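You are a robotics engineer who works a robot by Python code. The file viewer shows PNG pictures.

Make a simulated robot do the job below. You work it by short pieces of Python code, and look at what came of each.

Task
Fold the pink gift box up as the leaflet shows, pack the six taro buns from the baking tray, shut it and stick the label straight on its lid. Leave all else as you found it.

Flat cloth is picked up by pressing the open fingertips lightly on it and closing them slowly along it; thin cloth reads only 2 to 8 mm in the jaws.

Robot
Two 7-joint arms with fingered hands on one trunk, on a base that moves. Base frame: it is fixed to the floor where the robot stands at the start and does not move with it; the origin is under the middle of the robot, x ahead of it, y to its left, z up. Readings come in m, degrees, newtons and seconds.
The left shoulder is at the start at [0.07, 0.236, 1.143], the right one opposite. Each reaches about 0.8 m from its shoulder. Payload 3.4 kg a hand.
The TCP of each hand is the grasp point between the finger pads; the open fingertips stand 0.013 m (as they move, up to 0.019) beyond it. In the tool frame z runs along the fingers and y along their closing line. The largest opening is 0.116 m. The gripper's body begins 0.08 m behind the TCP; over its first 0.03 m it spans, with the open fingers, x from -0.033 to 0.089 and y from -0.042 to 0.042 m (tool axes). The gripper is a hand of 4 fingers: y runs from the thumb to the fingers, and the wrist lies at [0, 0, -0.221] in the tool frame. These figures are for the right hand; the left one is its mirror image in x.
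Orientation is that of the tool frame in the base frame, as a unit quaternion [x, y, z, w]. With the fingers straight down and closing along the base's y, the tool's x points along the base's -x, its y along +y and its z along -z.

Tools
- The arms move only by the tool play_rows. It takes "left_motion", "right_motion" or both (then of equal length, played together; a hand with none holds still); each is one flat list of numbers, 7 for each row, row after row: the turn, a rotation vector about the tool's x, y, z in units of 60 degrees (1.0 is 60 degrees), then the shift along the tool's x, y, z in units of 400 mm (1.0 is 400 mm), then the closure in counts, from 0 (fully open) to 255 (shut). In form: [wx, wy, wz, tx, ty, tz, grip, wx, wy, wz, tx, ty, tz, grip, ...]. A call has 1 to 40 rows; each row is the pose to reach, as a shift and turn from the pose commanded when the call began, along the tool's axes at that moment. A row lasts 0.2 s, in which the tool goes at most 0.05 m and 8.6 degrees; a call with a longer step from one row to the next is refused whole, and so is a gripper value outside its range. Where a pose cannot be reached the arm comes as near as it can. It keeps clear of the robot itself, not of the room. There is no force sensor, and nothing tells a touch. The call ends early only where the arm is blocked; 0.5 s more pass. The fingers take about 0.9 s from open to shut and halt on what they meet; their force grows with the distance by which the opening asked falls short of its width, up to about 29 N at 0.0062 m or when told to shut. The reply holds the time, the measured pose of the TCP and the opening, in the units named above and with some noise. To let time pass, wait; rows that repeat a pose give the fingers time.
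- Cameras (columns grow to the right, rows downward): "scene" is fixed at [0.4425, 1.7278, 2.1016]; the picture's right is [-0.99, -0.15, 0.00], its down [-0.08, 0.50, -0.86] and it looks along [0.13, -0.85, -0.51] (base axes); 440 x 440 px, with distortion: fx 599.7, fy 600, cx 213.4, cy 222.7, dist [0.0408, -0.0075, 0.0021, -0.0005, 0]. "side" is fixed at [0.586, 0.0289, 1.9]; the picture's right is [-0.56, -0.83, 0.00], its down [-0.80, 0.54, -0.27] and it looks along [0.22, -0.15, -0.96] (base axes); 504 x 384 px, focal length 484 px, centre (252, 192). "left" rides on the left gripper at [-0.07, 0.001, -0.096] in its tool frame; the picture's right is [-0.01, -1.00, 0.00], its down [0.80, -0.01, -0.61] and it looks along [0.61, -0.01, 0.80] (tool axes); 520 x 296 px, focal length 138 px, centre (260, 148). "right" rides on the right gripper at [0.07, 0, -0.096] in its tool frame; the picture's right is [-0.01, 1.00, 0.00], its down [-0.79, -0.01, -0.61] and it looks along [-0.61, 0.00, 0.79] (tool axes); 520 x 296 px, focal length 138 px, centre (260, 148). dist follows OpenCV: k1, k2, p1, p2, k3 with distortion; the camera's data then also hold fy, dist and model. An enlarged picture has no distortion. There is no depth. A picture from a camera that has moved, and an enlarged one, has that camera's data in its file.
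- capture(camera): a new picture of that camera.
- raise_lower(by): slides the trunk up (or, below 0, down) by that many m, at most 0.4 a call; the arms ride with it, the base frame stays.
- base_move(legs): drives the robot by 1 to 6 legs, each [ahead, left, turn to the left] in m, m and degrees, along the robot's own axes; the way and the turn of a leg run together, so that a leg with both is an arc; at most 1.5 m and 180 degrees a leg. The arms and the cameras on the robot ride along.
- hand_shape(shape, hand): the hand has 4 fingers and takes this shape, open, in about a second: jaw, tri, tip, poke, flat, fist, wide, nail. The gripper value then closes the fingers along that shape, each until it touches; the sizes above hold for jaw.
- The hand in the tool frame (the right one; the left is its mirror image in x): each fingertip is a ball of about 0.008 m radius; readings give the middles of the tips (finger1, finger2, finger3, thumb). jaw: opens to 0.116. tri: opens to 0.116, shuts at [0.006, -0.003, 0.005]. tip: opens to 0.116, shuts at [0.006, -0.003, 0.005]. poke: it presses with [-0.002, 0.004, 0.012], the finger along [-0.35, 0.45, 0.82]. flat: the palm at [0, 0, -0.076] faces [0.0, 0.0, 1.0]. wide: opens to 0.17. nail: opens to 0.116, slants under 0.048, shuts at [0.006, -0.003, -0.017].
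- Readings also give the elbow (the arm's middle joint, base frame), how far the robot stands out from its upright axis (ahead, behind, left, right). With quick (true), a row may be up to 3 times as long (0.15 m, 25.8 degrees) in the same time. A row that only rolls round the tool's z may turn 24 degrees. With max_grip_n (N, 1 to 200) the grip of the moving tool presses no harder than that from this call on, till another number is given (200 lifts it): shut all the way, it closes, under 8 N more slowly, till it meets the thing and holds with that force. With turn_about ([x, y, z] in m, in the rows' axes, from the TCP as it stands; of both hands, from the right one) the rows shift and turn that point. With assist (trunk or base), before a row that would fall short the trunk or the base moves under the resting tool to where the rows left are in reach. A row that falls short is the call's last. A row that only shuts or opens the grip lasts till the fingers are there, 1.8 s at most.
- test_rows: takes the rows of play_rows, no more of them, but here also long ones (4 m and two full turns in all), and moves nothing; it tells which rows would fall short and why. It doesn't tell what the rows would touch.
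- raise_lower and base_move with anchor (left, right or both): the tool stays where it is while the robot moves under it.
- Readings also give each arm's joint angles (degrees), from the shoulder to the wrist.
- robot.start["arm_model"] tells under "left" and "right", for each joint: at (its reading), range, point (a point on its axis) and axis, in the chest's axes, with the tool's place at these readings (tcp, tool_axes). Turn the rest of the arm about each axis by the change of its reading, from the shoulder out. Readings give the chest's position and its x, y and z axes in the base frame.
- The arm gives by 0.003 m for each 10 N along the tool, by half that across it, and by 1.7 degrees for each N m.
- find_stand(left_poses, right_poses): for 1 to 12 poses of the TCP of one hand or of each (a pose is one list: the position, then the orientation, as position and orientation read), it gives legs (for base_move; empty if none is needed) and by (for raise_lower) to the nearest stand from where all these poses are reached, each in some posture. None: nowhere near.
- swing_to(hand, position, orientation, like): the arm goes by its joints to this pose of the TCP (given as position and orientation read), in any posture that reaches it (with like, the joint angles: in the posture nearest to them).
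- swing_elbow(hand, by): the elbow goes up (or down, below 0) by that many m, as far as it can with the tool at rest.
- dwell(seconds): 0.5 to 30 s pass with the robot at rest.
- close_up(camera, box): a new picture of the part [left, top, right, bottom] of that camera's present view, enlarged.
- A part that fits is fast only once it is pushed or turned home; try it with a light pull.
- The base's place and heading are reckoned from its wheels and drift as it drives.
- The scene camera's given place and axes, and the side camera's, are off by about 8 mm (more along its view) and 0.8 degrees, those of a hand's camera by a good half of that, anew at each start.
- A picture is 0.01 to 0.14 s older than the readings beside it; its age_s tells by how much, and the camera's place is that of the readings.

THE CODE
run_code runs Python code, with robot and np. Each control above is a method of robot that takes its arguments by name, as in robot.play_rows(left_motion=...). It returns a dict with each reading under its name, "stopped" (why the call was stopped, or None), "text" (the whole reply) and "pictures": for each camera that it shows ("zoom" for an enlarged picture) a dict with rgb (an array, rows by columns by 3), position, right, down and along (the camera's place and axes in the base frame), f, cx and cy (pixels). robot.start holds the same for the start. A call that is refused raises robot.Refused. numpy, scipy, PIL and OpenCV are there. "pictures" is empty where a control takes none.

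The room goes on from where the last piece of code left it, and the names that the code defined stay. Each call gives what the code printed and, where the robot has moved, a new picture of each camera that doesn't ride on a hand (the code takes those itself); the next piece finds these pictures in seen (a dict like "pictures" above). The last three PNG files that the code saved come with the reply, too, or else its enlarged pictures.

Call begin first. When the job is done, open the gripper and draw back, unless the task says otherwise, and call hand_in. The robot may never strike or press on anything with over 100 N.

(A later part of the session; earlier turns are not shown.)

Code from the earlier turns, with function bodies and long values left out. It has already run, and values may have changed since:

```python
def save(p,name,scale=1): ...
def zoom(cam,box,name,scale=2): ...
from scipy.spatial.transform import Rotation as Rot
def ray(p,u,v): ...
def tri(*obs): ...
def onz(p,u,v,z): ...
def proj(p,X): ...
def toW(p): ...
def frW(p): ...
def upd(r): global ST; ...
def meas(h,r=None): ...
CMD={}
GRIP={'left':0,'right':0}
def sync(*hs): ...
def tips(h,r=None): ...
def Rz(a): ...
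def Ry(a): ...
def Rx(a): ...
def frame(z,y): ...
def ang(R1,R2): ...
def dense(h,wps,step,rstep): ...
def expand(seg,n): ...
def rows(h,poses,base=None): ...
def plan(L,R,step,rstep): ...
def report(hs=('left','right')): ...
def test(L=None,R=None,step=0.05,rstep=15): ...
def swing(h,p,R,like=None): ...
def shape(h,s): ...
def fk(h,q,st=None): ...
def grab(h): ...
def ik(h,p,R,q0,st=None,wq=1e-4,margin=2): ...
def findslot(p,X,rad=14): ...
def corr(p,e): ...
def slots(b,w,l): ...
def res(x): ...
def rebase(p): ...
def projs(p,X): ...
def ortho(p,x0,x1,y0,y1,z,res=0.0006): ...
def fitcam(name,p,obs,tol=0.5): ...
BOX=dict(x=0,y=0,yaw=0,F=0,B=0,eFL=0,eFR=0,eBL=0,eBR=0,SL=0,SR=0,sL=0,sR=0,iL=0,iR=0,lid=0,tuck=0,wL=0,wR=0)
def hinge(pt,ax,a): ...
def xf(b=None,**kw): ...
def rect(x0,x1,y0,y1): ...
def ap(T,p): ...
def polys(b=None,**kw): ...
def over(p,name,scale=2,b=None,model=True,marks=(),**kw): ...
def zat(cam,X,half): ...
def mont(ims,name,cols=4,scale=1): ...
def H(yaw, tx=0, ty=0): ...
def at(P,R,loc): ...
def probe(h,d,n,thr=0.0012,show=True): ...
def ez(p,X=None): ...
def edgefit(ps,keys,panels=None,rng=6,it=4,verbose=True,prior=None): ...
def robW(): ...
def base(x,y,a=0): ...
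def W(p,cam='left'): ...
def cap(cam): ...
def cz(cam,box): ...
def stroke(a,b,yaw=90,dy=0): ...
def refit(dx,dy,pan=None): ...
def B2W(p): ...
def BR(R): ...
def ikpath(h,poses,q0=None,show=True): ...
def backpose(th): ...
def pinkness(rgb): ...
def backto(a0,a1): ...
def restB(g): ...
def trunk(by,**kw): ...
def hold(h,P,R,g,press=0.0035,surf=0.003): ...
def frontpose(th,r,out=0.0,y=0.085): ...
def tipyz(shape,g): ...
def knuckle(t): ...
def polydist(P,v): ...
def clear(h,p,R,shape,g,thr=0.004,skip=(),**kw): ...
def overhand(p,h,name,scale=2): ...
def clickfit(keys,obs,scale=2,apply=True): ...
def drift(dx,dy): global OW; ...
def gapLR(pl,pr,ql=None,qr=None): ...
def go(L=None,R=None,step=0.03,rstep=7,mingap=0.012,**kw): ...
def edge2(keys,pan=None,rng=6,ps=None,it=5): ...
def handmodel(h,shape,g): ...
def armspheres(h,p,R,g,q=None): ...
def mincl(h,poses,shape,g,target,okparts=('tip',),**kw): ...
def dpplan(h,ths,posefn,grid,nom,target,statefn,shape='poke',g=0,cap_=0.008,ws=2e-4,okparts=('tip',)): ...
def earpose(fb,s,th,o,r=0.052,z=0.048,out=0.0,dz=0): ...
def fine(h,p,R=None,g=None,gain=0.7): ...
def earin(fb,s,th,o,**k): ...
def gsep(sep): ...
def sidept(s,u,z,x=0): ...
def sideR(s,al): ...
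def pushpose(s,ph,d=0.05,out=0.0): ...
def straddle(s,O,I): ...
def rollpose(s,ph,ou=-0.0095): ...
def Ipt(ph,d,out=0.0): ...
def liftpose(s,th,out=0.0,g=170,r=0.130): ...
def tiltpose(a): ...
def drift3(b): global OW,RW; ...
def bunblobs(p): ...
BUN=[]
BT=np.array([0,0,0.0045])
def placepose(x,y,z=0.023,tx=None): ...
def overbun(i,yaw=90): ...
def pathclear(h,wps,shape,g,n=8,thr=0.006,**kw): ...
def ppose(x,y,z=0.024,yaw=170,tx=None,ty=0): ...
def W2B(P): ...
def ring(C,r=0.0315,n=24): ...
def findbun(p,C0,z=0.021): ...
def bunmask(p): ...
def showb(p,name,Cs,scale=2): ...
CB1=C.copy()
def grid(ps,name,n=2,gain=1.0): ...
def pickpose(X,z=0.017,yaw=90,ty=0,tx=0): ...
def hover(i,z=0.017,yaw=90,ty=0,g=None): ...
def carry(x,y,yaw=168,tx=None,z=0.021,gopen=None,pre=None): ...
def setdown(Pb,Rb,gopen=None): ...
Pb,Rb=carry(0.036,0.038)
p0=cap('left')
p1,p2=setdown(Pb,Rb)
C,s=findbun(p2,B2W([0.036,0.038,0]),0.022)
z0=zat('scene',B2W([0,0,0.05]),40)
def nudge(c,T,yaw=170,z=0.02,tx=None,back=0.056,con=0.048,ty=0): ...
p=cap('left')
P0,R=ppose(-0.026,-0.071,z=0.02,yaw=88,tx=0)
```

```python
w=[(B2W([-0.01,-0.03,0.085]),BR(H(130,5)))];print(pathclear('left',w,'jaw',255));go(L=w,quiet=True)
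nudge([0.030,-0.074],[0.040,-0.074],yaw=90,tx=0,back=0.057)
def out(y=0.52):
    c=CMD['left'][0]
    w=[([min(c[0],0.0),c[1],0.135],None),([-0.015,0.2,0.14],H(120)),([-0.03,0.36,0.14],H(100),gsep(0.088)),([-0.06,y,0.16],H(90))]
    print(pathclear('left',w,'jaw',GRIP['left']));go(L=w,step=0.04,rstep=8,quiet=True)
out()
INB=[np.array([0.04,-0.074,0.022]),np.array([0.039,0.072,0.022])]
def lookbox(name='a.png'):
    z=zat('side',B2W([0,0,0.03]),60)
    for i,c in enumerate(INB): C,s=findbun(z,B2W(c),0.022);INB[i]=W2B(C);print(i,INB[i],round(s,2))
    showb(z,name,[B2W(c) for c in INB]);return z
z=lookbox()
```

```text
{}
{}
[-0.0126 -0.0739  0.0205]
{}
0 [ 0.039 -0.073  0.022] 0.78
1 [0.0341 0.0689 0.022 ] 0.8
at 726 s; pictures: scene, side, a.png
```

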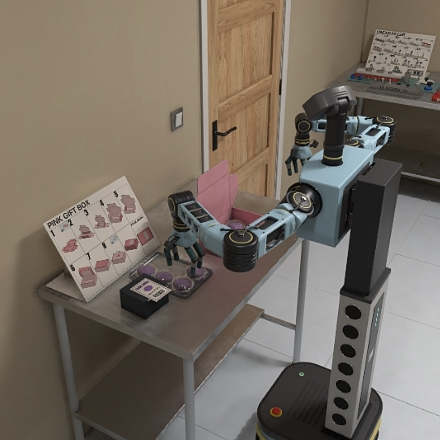

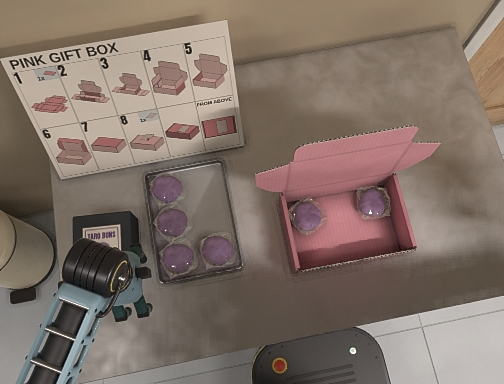

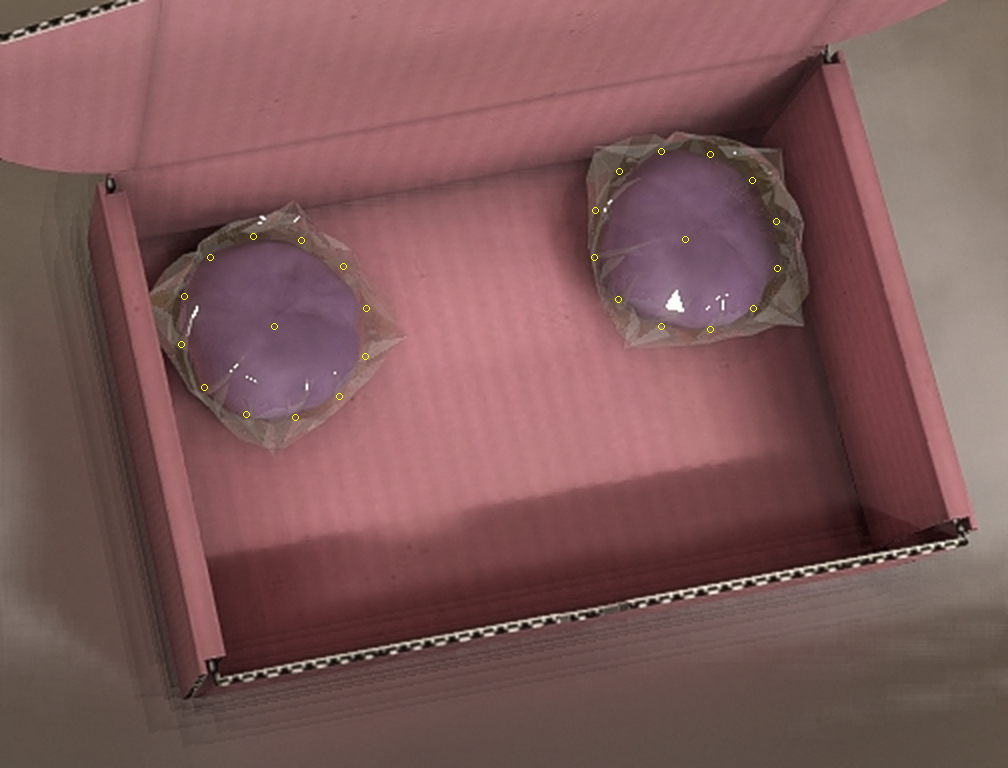

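```python
for tx,x in ((12,0.016),(16,0.02),(20,0.024),(24,0.027)):
    P_,R_=ppose(x,-0.002,z=0.027,yaw=90,tx=tx);print(tx,x,clear('left',P_,R_,'jaw',gsep(0.088),thr=0.006))
def dragpose(X,s,z=0.028,yaw=178):
    R=H(yaw,0,7*s);g=gsep(0.092)
    loc=np.array([0,0.046,0.0045]);loc[1]*=np.sign((R@loc)[1]*s)
    return at(np.array([X[0],X[1]+s*0.046,z]),R,loc),R,g
P,R,g=dragpose(BUN[3],1)
w=[([0.03,0.43,0.14],H(135),g),(P+[0,0,0.08],R)]
_=ikpath('left',[(a[0],a[1]) for a in w]+[(P,R)])
go(L=w,quiet=True);fine('left',P+[0,0,0.035],R);report(['left']);print(tips('left'))
p=cap('left');showb(p,'a.png',[BUN[3]]);z=zat('scene',BUN[3],35);showb(z,'b.png',[BUN[3]])
```

```text
12 0.016 {}
16 0.02 {'bot:tip+': 3.7}
20 0.024 {'bot:tip+': 0.8, 'B:tip-': 4.8, 'table:tip+': 3.8}
24 0.027 {'bot:tip+': -2.1, 'B:tip-': 3.1, 'table:tip+': 0.9}
[ 110.   61. -117.  105.  -83.   79.   85.] 0.0 0.0 elb [-0.22  0.6   0.42]
[ 105.   50. -119.   90.  -86.   77.  125.] 0.0 0.0 elb [-0.17  0.57  0.41]
[  96.   47. -122.   85.  -89.   67.  126.] 0.0 0.0 elb [-0.16  0.56  0.38]
left p [0.0782 0.4528 0.0632] err mm [-1.3  1.5  1.3] rot 0.1 gap 0.0762 q [102.6, 48.8, -123.3, 89.4, -86.9, 70.8, 125.5] elb [-0.16  0.57  0.4 ]
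[[0.0574 0.4096 0.0528]
 [0.0949 0.4078 0.0517]
 [0.0989 0.4989 0.0636]
 [0.0617 0.4998 0.0641]]
at 731 s; pictures: scene, side, a.png, b.png
```

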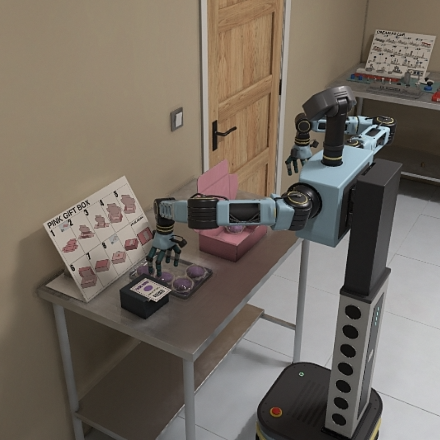

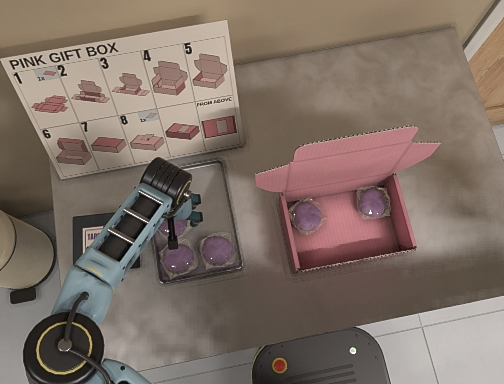

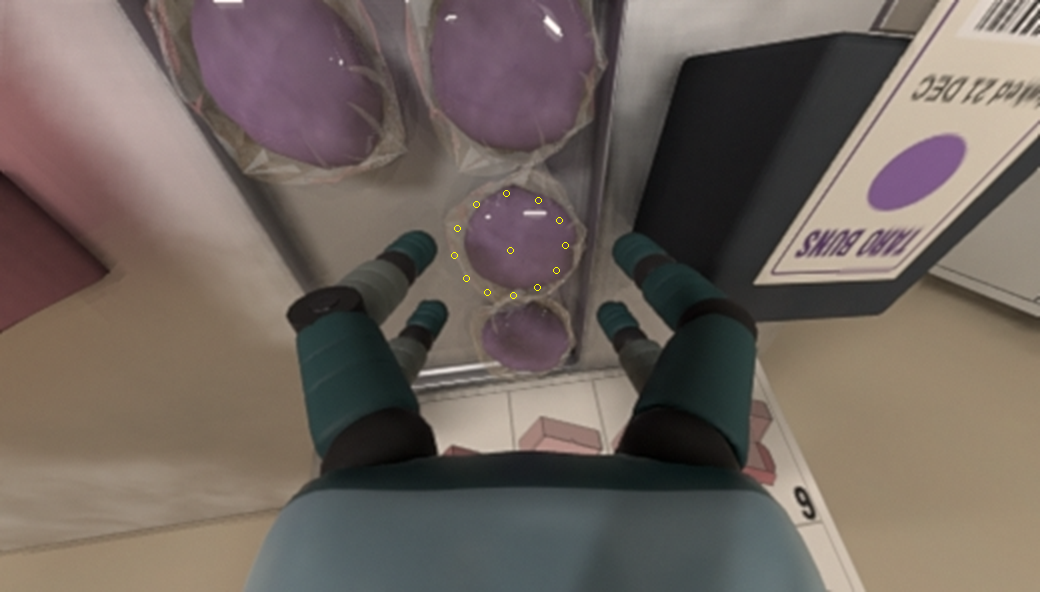

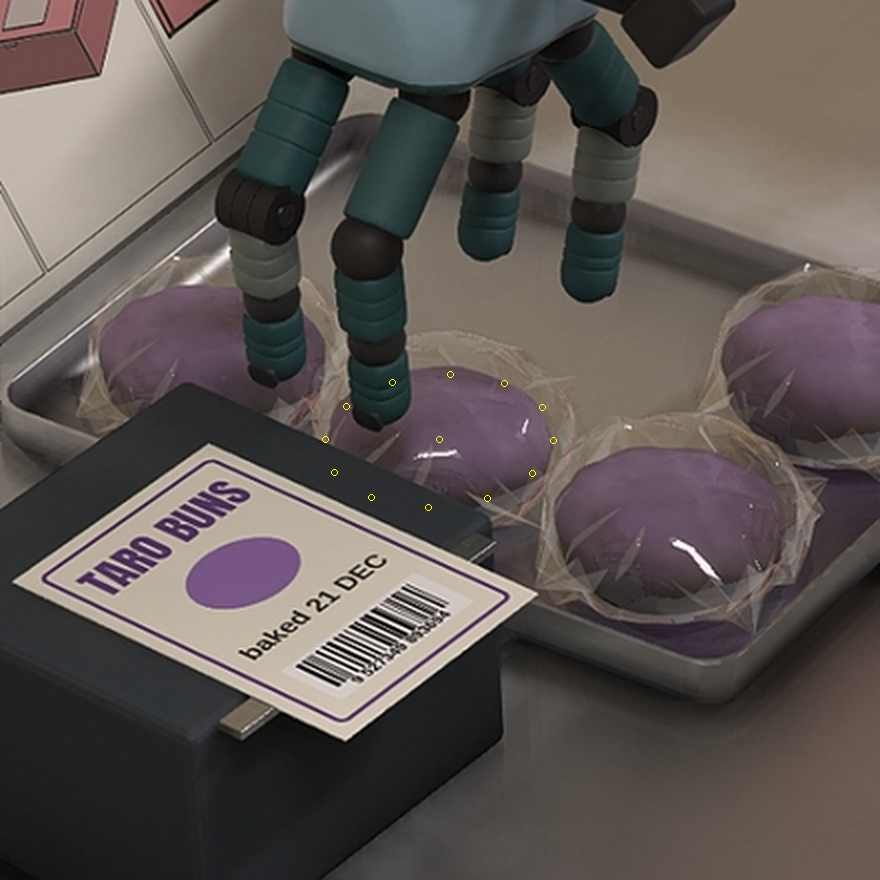

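```python
for i in (1,3,4,5): BUN[i]=BUN[i]+[0,0.003,0]
def drag(i,s,d=0.035):
    P,R,g=dragpose(BUN[i],s)
    go(L=[(P,R)],step=0.008,quiet=True);print(tips('left'))
    z1=zat('scene',BUN[i],30)
    go(L=[(P+[0,-s*0.018,0],R),(P+[0,-s*(d+0.004),-0.003],R)],step=0.006,quiet=True)
    go(L=[(P+[0,-s*(d-0.001),-0.003],R)],step=0.006,quiet=True)
    z2=zat('scene',BUN[i],30)
    BUN[i]=BUN[i]+[0,-s*d,0]
    return z1,z2
z1,z2=drag(3,1);grid([z1,z2],'a.png',gain=1.3)
p=cap('left');C,s=findbun(p,BUN[3],0.02);print(C,BUN[3]);showb(p,'b.png',[BUN[3]])
```

```text
[[0.0579 0.4115 0.0179]
 [0.0955 0.4097 0.0168]
 [0.0993 0.5009 0.0287]
 [0.0621 0.5017 0.0292]]
[0.0801 0.4244 0.02  ] [0.0811 0.4194 0.02  ]
at 735 s; pictures: scene, side, a.png, b.png
```

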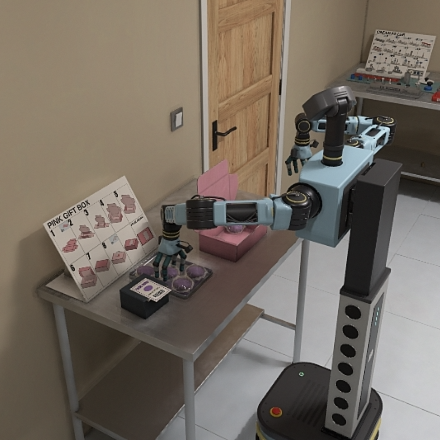

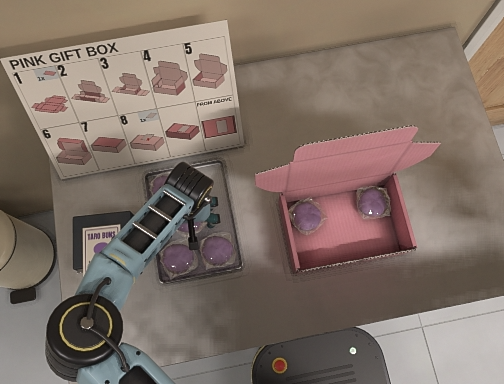

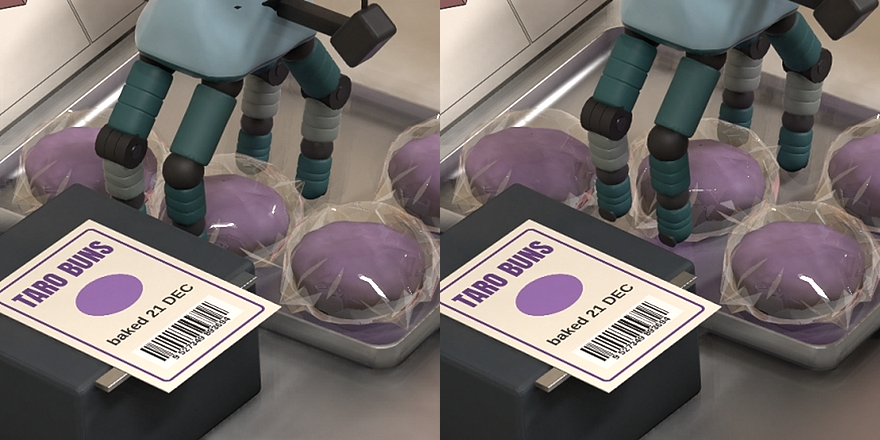

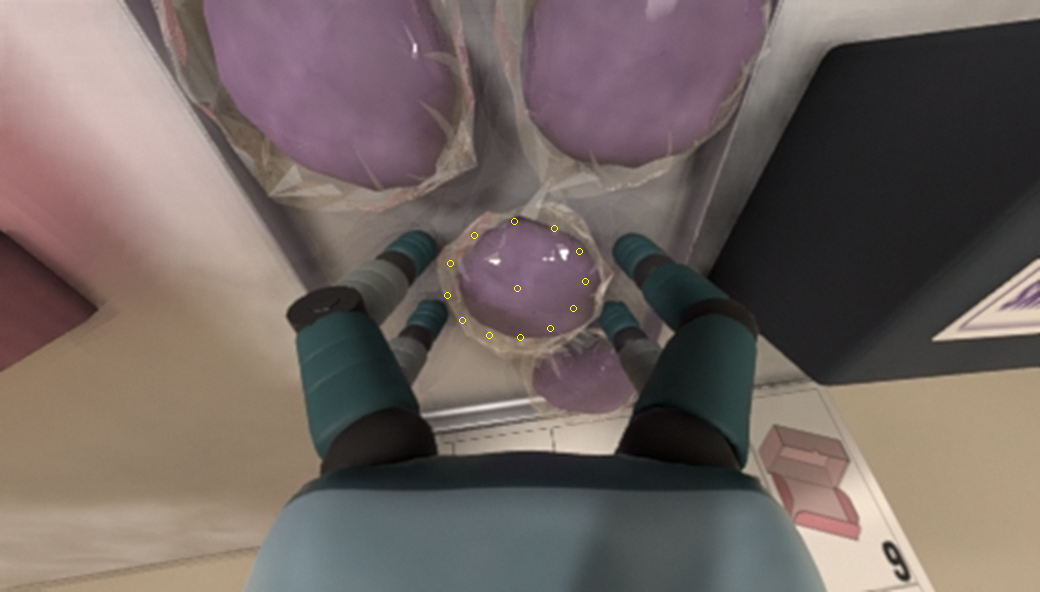

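```python
def seps():
    t=tips('left');return round(float(np.linalg.norm(t[3]-t[0])),4),round(float(np.linalg.norm(t[2]-t[1])),4)
def grab(i,z=0.017,yaw=178,ty=0,tx=0,sep=0.070):
    P,R=pickpose(BUN[i],z,yaw,ty,tx)
    go(L=[(P,R)],step=0.006,quiet=True);print(tips('left'))
    go(L=[(None,None,gsep(sep))],max_grip_n=1,quiet=True);print(seps())
    for k in range(2): go(L=[(P,R),(P,R),(P,R),(P,R)],quiet=True);print(seps())
    z1=zat('scene',BUN[i],25)
    go(L=[(P+[0,0,0.02],R)],step=0.005,quiet=True);upd(robot.dwell(seconds=1.0));print(seps())
    z2=zat('scene',BUN[i],25);grid([z1,z2],'a.png',gain=1.3)
    save(cz('left',[190,90,330,170]),'b.png',2)
BUN[3]=np.array([0.080,0.4235,0.02])
grab(3,0.0165,ty=7)
```

```text
[[0.058  0.3781 0.0117]
 [0.0956 0.3775 0.0108]
 [0.0994 0.4687 0.0226]
 [0.0622 0.4695 0.023 ]]
(0.0822, 0.0788)
(0.0797, 0.0787)
(0.079, 0.076)
(0.0768, 0.076)
at 741 s; pictures: scene, side, a.png, b.png
```

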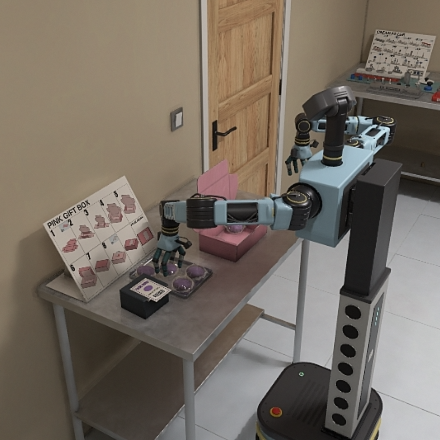

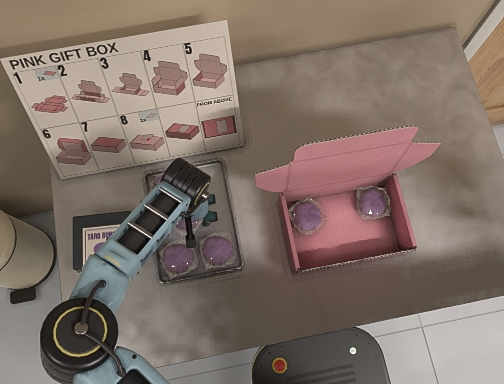

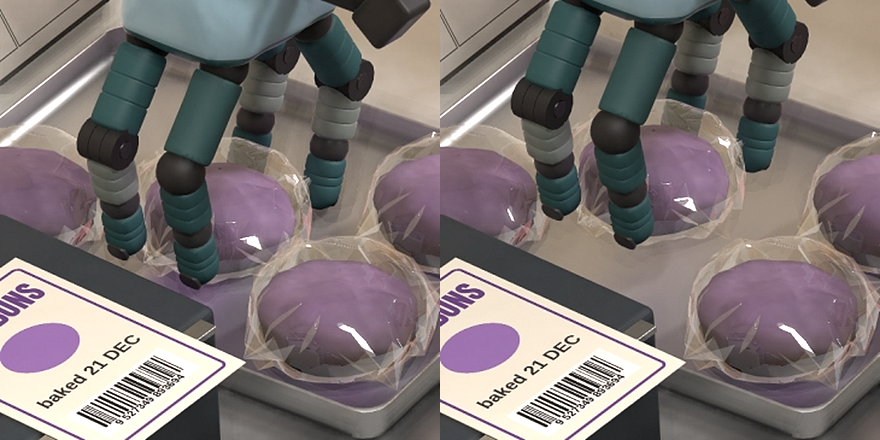

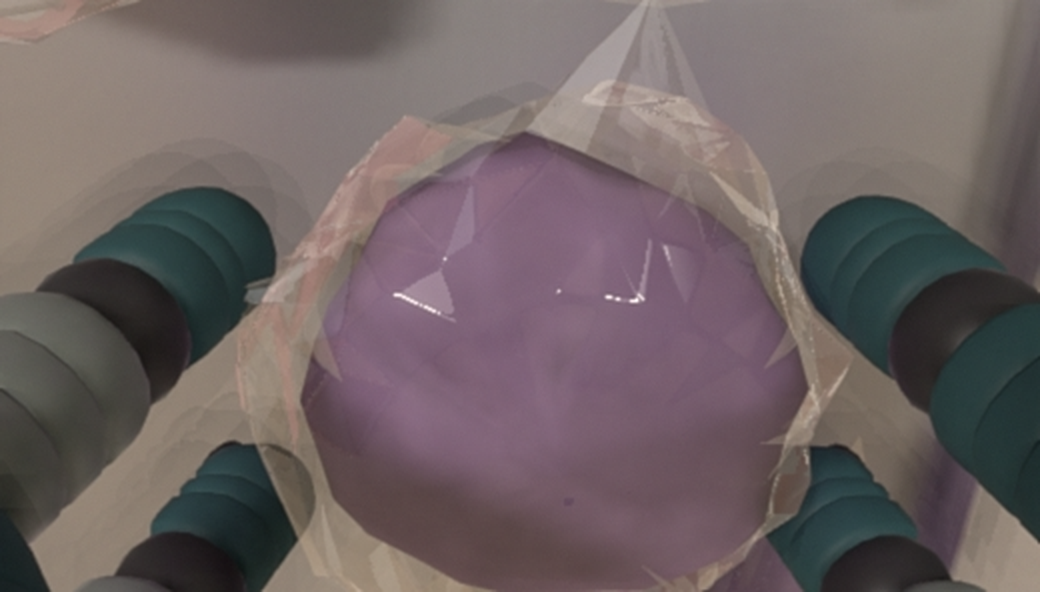

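```python
def carry(x,y,yaw=168,tx=None,z=0.021,gopen=None,ty=0,stop=0.025):
    gopen=gsep(0.088) if gopen is None else gopen
    Pb,Rb=ppose(x,y,z=z,yaw=yaw,tx=tx,ty=ty);c,R=CMD['left'];ax=-Rb[:,2]
    rv=Rot.from_matrix(R.T@Rb).as_rotvec();Ri=lambda f:R@Rot.from_rotvec(rv*f).as_matrix()
    w=[([c[0],min(c[1],0.42),0.11],R),([-0.015,0.33,0.135],Ri(0.3)),([-0.02,max(0.17,Pb[1]),0.135],Ri(0.8)),(Pb+ax*0.105,Rb),(Pb+ax*(stop+0.015),Rb),(Pb,Rb)]
    cl=pathclear('left',w,'jaw',GRIP['left'],thr=0.002),clear('left',Pb,Rb,'jaw',gopen,thr=0.002);print(cl)
    qs=ikpath('left',w,show=False);print(np.array(qs)[:,6].round(0))
    go(L=w[:-1],step=0.016,rstep=5,quiet=True)
    fine('left',Pb+ax*stop,Rb);report(['left'])
    return Pb,Rb
Pb,Rb=carry(0.018,-0.002,yaw=90,tx=13,z=0.023,gopen=gsep(0.09))
p0=cap('left');z0=zat('scene',B2W([0,0,0.05]),40)
showb(p0,'a.png',[B2W(c) for c in INB]);save(z0,'b.png',2)
```

```text
({}, {'bot:tip+': 1.8})
[129. 131. 108.  91.  90.  89.]
left p [0.0145 0.0945 0.0516] err mm [-0.1 -0.9 -0.2] rot 0.1 gap 0.0612 q [97.2, 4.1, -115.5, 93.4, -98.3, 64.3, 90.8] elb [-0.09  0.37  0.39]
at 750 s; pictures: scene, side, a.png, b.png
```

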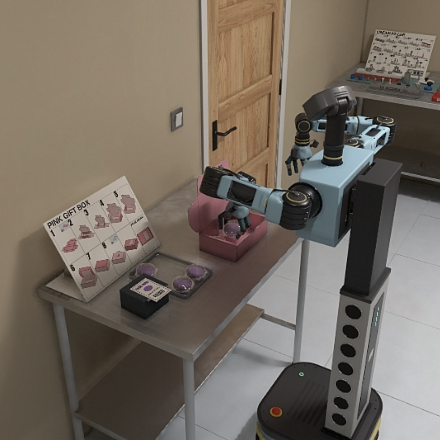

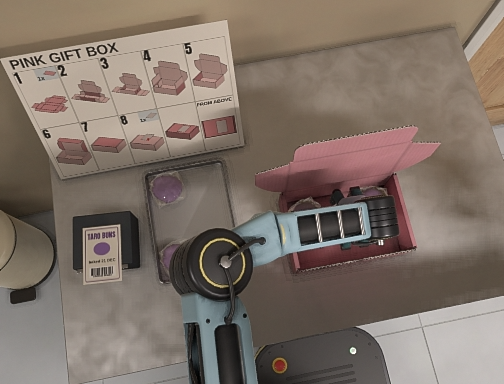

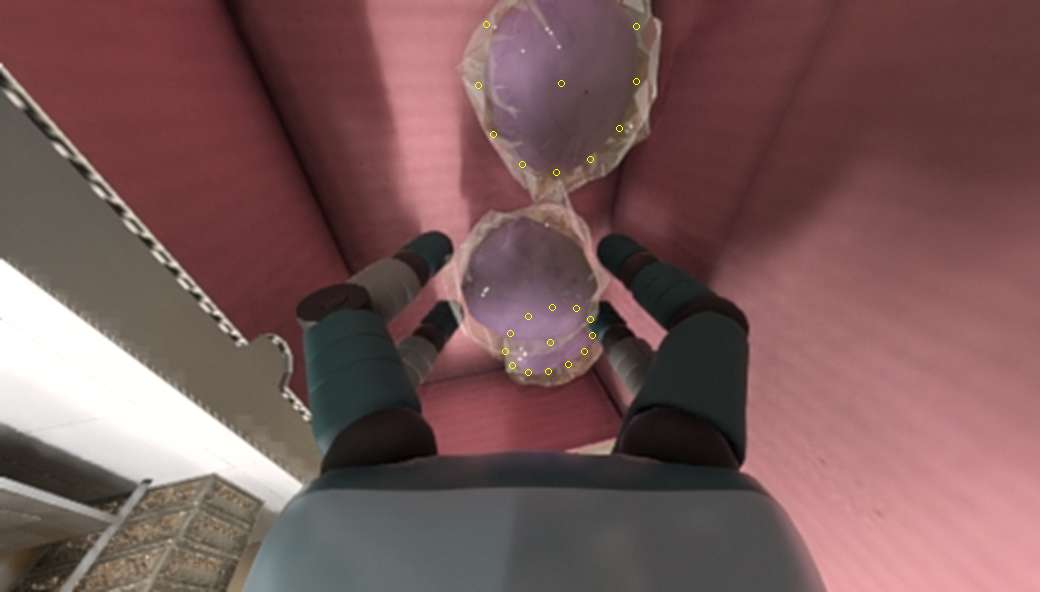

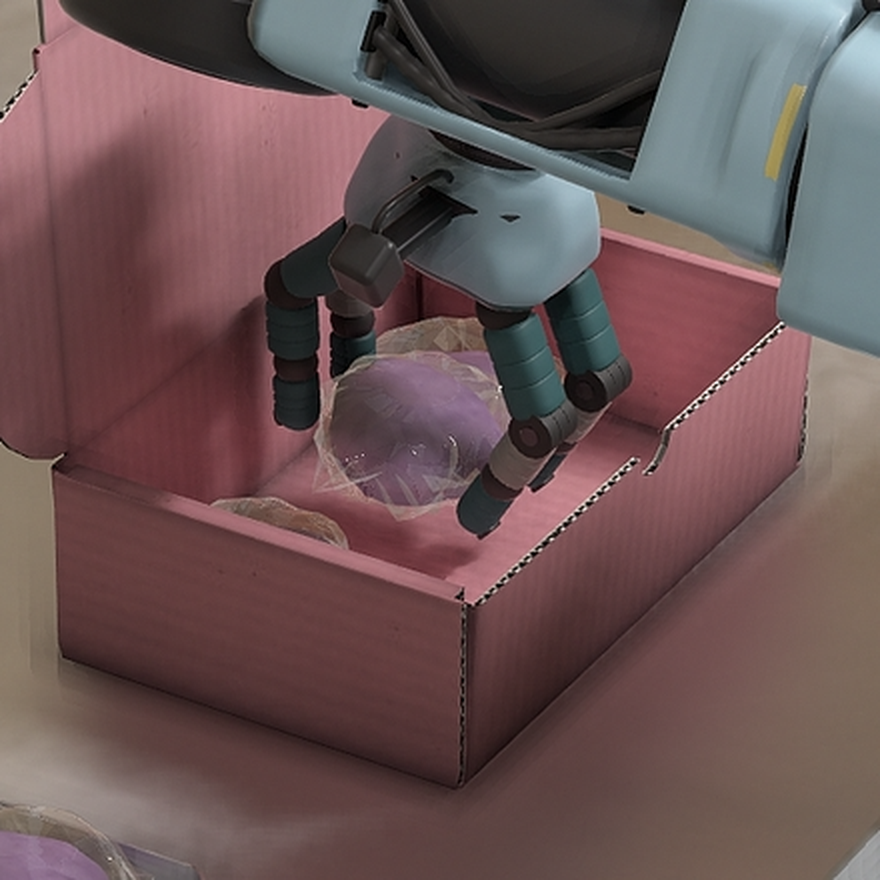

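```python
p1,p2=setdown(Pb,Rb,gsep(0.09))
C,s=findbun(p2,B2W([0.018,0.0,0]),0.022);print(W2B(C),s)
showb(p2,'a.png',[C]+[B2W(c) for c in INB])
z0=zat('scene',B2W([0,0,0.05]),40);showb(z0,'b.png',[C]+[B2W(c) for c in INB])
for tx in (0,-4,-8):
    P0,R=ppose(-0.037,-0.002,z=0.02,yaw=90,tx=tx);P1,R=ppose(-0.01,-0.002,z=0.02,yaw=90,tx=tx)
    print(tx,clear('left',P0,R,'jaw',255,thr=0.008),clear('left',P1,R,'jaw',255,thr=0.03,skip=('bot',)))
```

```text
[[-0.023   0.1147  0.0129]
 [-0.0235  0.077   0.0137]
 [ 0.0639  0.0755  0.035 ]
 [ 0.0645  0.1124  0.0341]]
[ 0.0222 -0.0109  0.022 ] 0.7799441423036929
0 {'F:mid+': -4.5, 'F:prox+': -2.6} {'F:mid+': 22.5, 'F:prox+': 24.4, 'table:mid-': 24.1, 'table:tip+': 12.0, 'table:mid+': 24.1, 'table:tip-': 12.0}
-4 {'F:mid+': -1.6, 'F:prox+': 1.0} {'F:mid+': 25.4, 'F:prox+': 28.0, 'table:mid-': 23.0, 'table:tip+': 12.4, 'table:mid+': 25.1, 'table:tip-': 11.6}
-8 {'F:mid+': 1.6, 'F:prox+': 4.7} {'F:mid+': 28.5, 'lid:wrist': 17.3, 'tuck:wrist': 15.5, 'table:mid-': 21.8, 'table:tip+': 12.8, 'table:mid+': 26.1, 'table:tip-': 11.2}
at 756 s; pictures: scene, side, a.png, b.png
```

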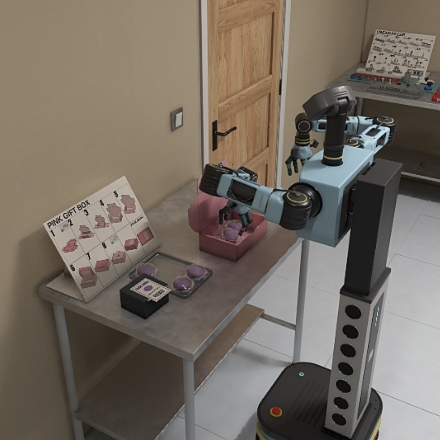

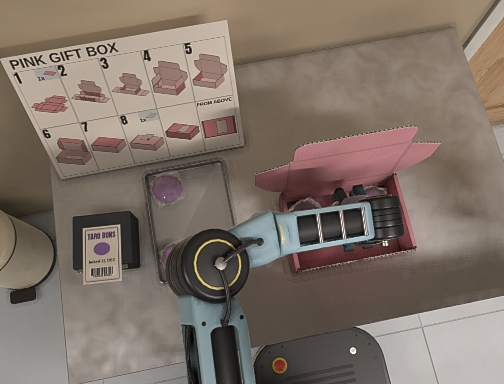

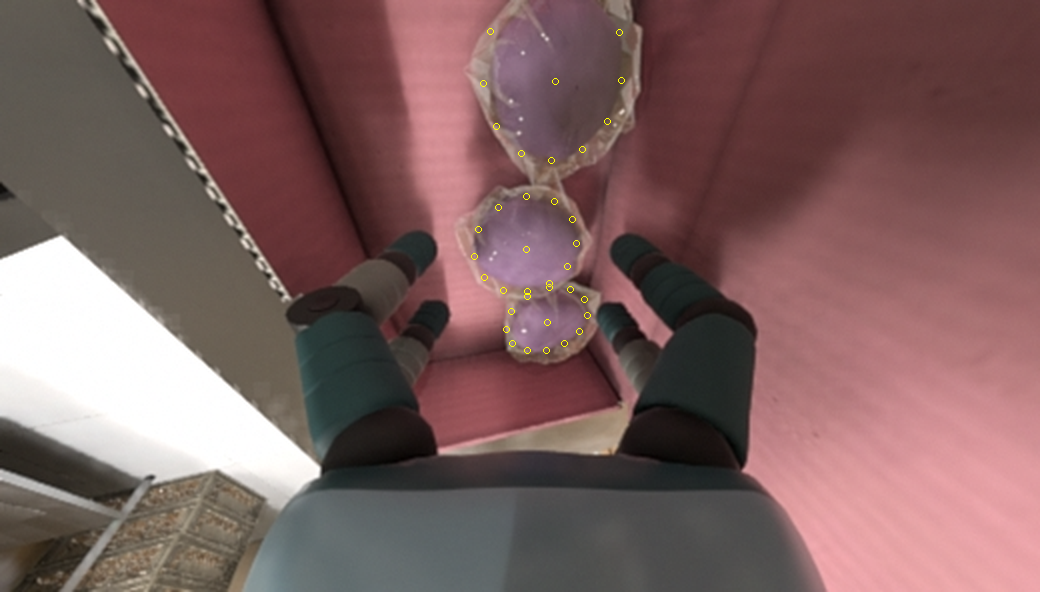

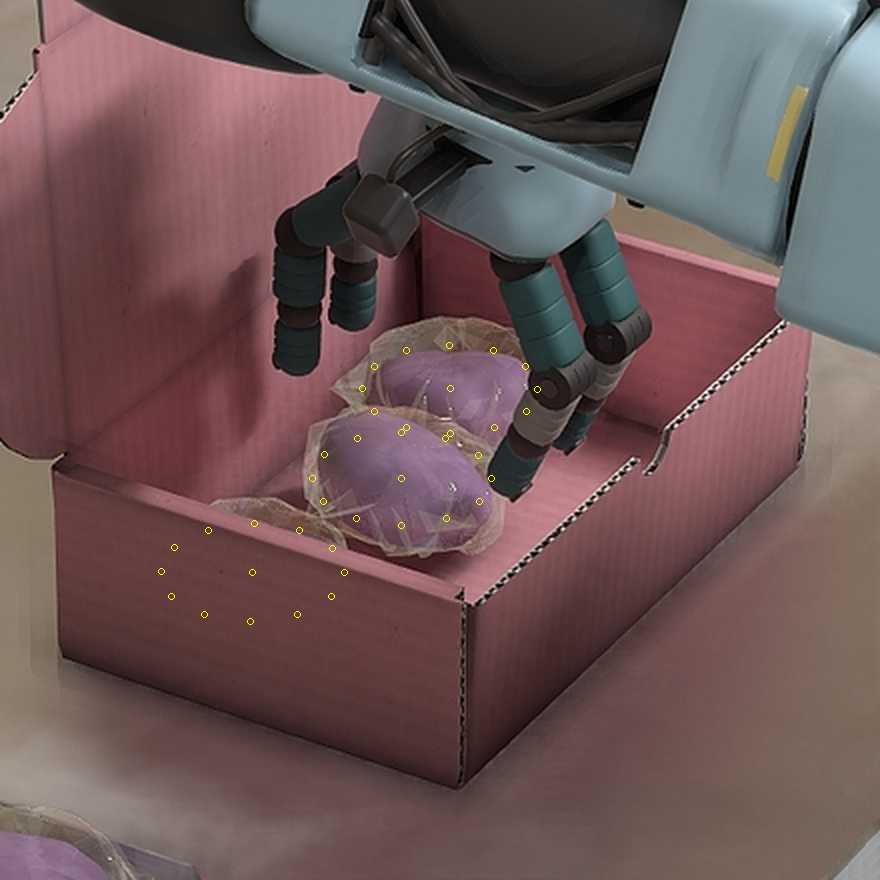

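```python
out();INB.append(np.array([0.02,-0.008,0.022]));z=lookbox();save(z,'b.png',2)
z0=zat('scene',B2W([0.02,0,0.04]),25);save(z0,'c.png',2)
```

```text
{}
0 [ 0.039 -0.073  0.022] 0.78
1 [0.0341 0.0689 0.022 ] 0.8
2 [ 0.018 -0.007  0.022] 0.83
at 760 s; pictures: scene, side, a.png, b.png, c.png
```

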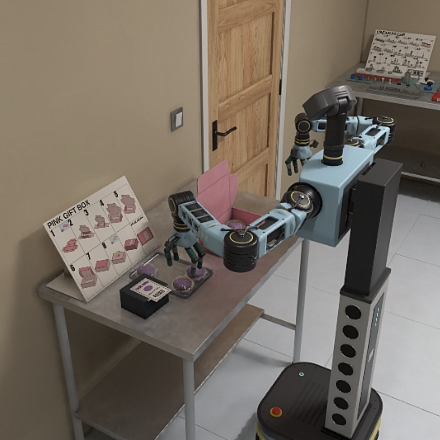

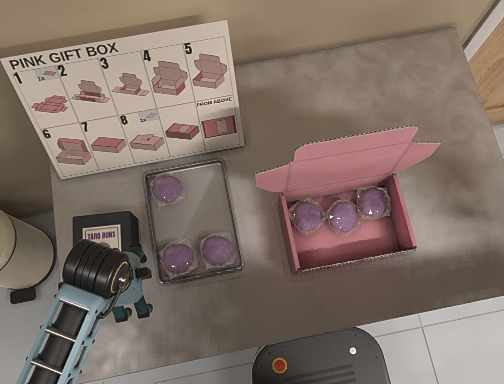

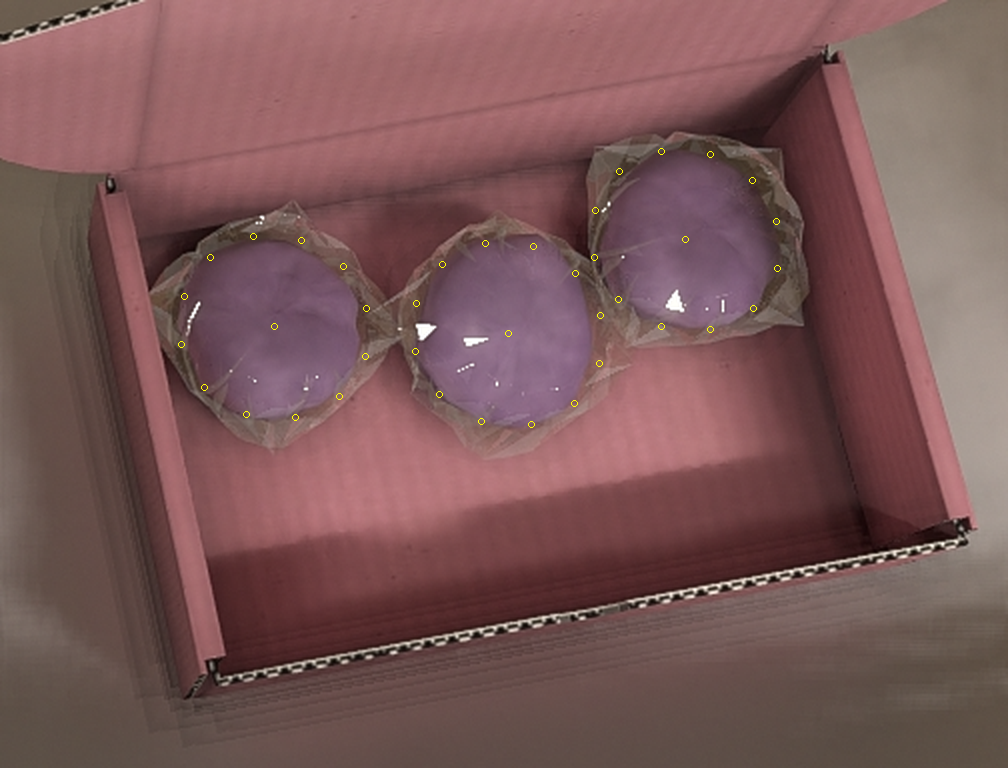

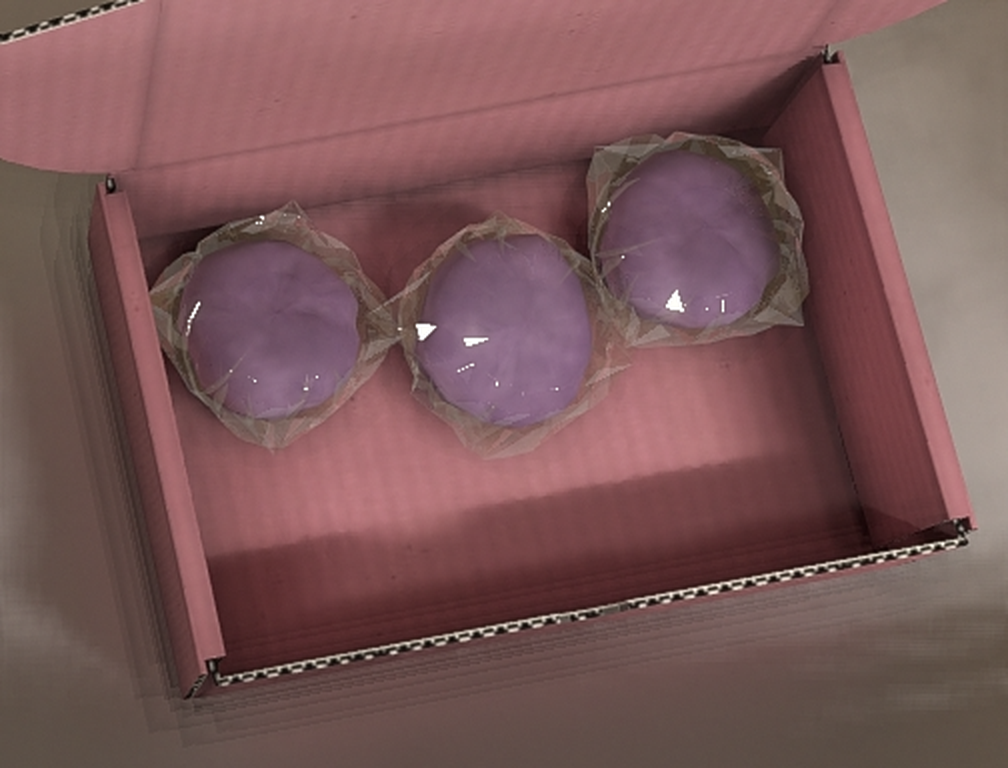

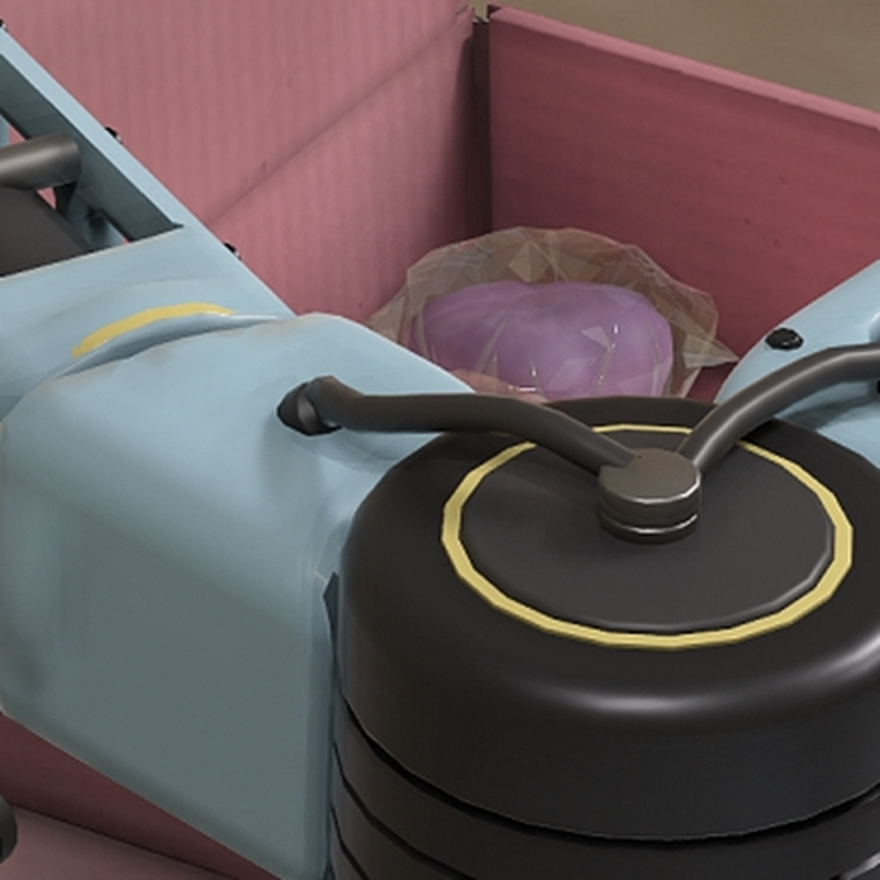

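```python
Pp,Rp=ppose(0.018,-0.005,z=0.047,yaw=165,tx=2)
print(clear('left',Pp,Rp,'jaw',255,thr=0.015))
w=[([-0.03,0.36,0.14],H(110),255),([-0.02,0.17,0.14],H(150)),(Pp+[-0.02,0,0.06],Rp)]
go(L=w,quiet=True,max_grip_n=20);fine('left',Pp+[0,0,0.025],Rp)
p=cap('left');showb(p,'a.png',[B2W(c) for c in INB])
z0=zat('scene',B2W([0.02,0,0.04]),25);over(z0,'b.png',model=False,marks=[B2W([0.018,-0.007,zz]) for zz in (0.003,0.022,0.041)])
```

```text
{'lid:nub': 13.7}
at 765 s; pictures: scene, side, a.png, b.png
```

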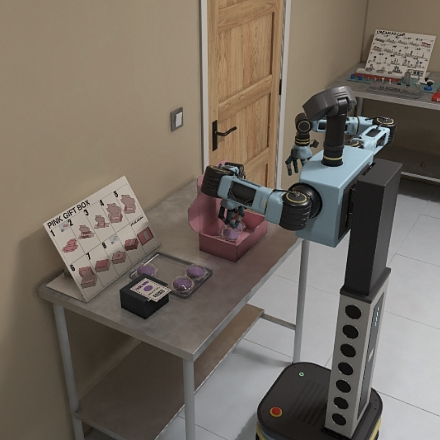

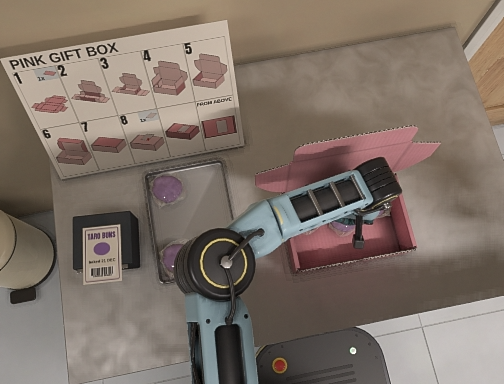

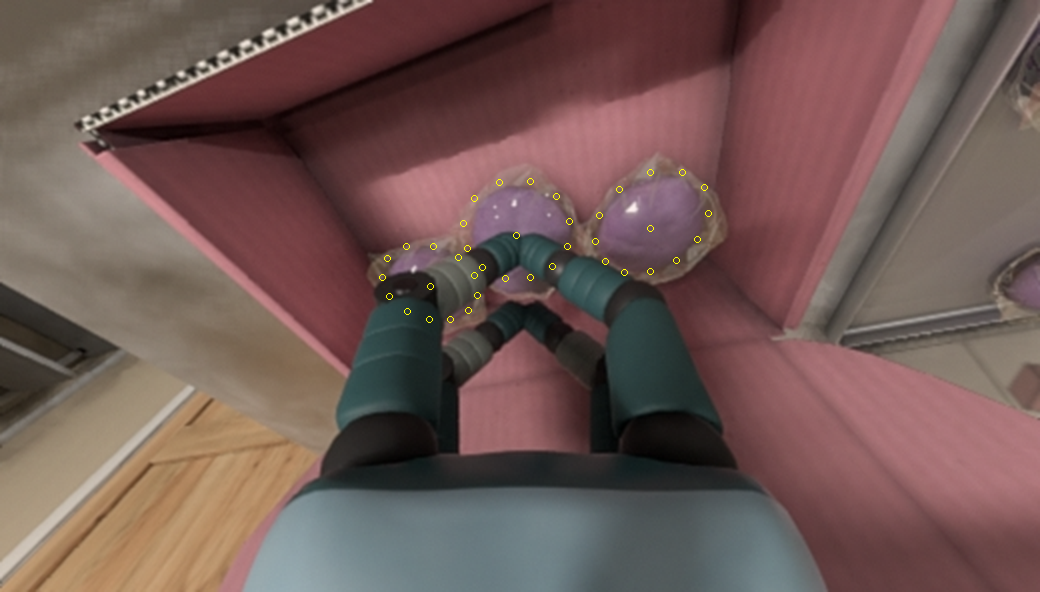

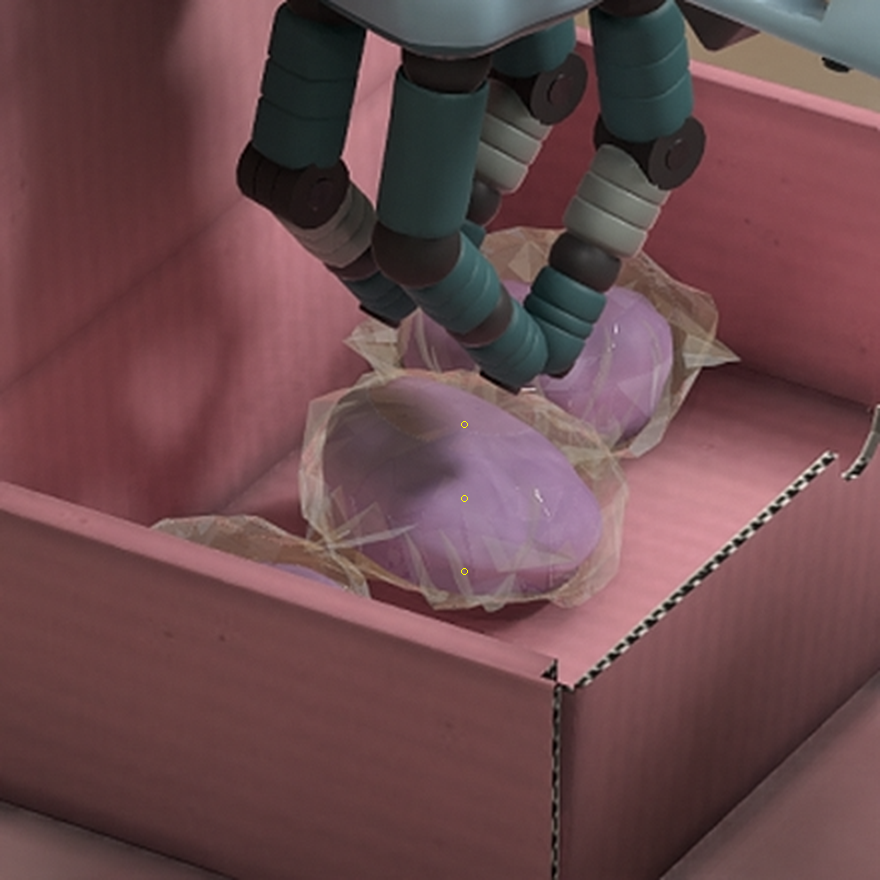

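```python
zs=[]
for dz in (0.010,0.005,0.001):
    go(L=[(Pp+[0,0,dz],Rp)],step=0.004,quiet=True);print(tips('left')[:,2]);zs.append(zat('scene',B2W([0.02,0,0.04]),25))
go(L=[(Pp+[-0.004,0.002,0.025],Rp)],step=0.008,quiet=True);zs.append(zat('scene',B2W([0.02,0,0.04]),25))
grid(zs,'a.png',gain=1.2)
```

```text
[0.0564 0.0602 0.0601 0.0578]
[0.0522 0.056  0.0559 0.0535]
[0.0484 0.0522 0.0521 0.0497]
at 773 s; pictures: scene, side, a.png
```

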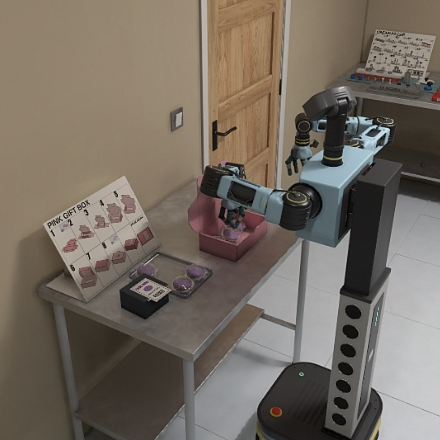

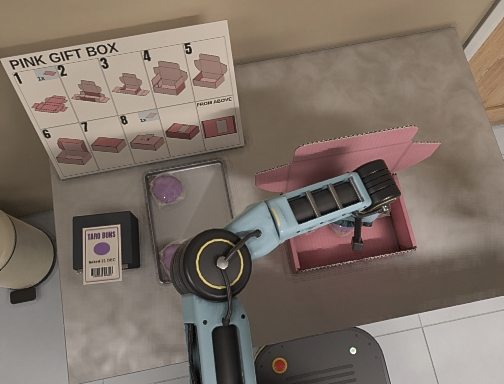

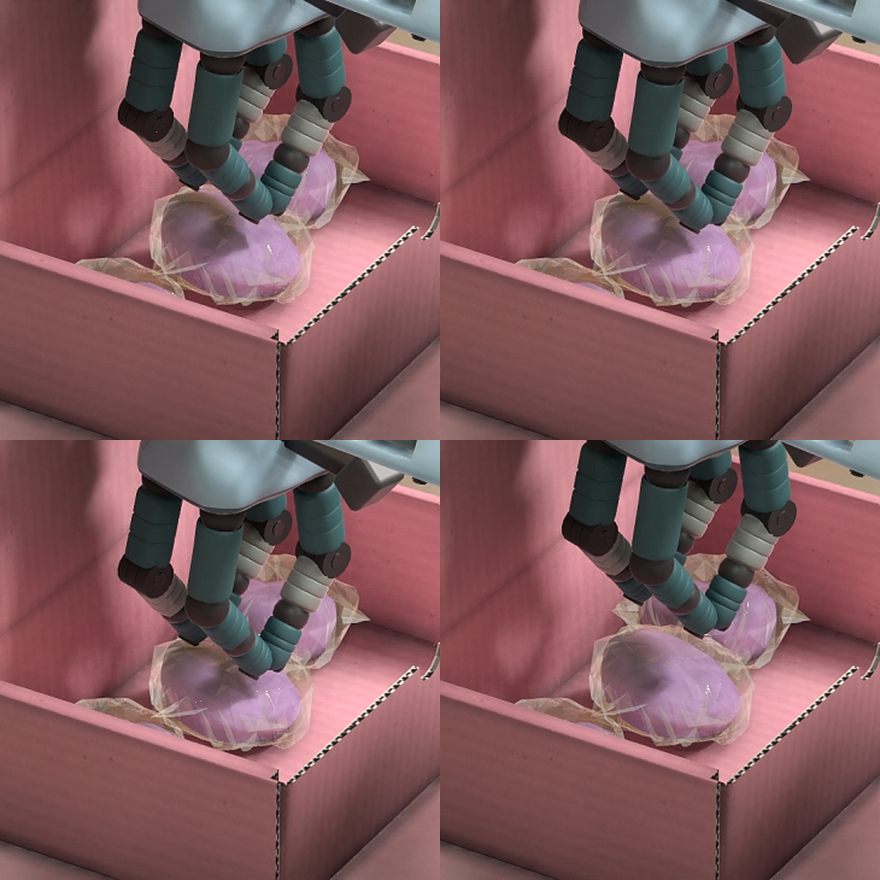

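```python
def nudge2(c,mv,yaw,z=0.02,tx=0,back=0.056,con=0.048,side=1,ty=0):
    a=np.radians(yaw-90);d=side*np.array([np.cos(a),np.sin(a)]);c=np.array(c[:2]);mv=np.array(mv)
    f=lambda q:ppose(*q,z=z,yaw=yaw,tx=tx,ty=ty)
    P0,R=f(c-d*back);up=-R[:,2]*0.045
    w=[(P0+up,R,255),(P0,R),f(c-d*con),f(c-d*con+mv),f(c-d*(con+0.007)+mv),(f(c-d*(con+0.007)+mv)[0]+up,R)]
    cl=pathclear('left',w,'jaw',255,thr=0.001);print(cl);assert not cl
    if GRIP['left']<255: go(L=[(None,None,255)],quiet=True,max_grip_n=20)
    go(L=w[:1],step=0.02,quiet=True);fine('left',P0+up*0.8,R);go(L=w[1:4],step=0.006,quiet=True);upd(robot.dwell(seconds=0.5));print(W2B(meas('left')[0]+meas('left')[1]@BT))
    z=zat('scene',B2W([0.02,0,0.04]),30);go(L=w[4:],step=0.012,quiet=True);return z
z1=nudge2(INB[1],[0.007,0.007],105)
z2=zat('scene',B2W([0.02,0,0.04]),30);grid([z1,z2],'b.png',gain=1.2)
INB[1]=INB[1]+[0.006,0.005,0]
out();z=lookbox()
```

```text
{}
[-0.0037  0.0636  0.0206]
{}
0 [ 0.04  -0.073  0.022] 0.77
1 [0.0411 0.0729 0.022 ] 0.79
2 [ 0.0219 -0.005   0.022 ] 0.84
at 784 s; pictures: scene, side, b.png, a.png
```

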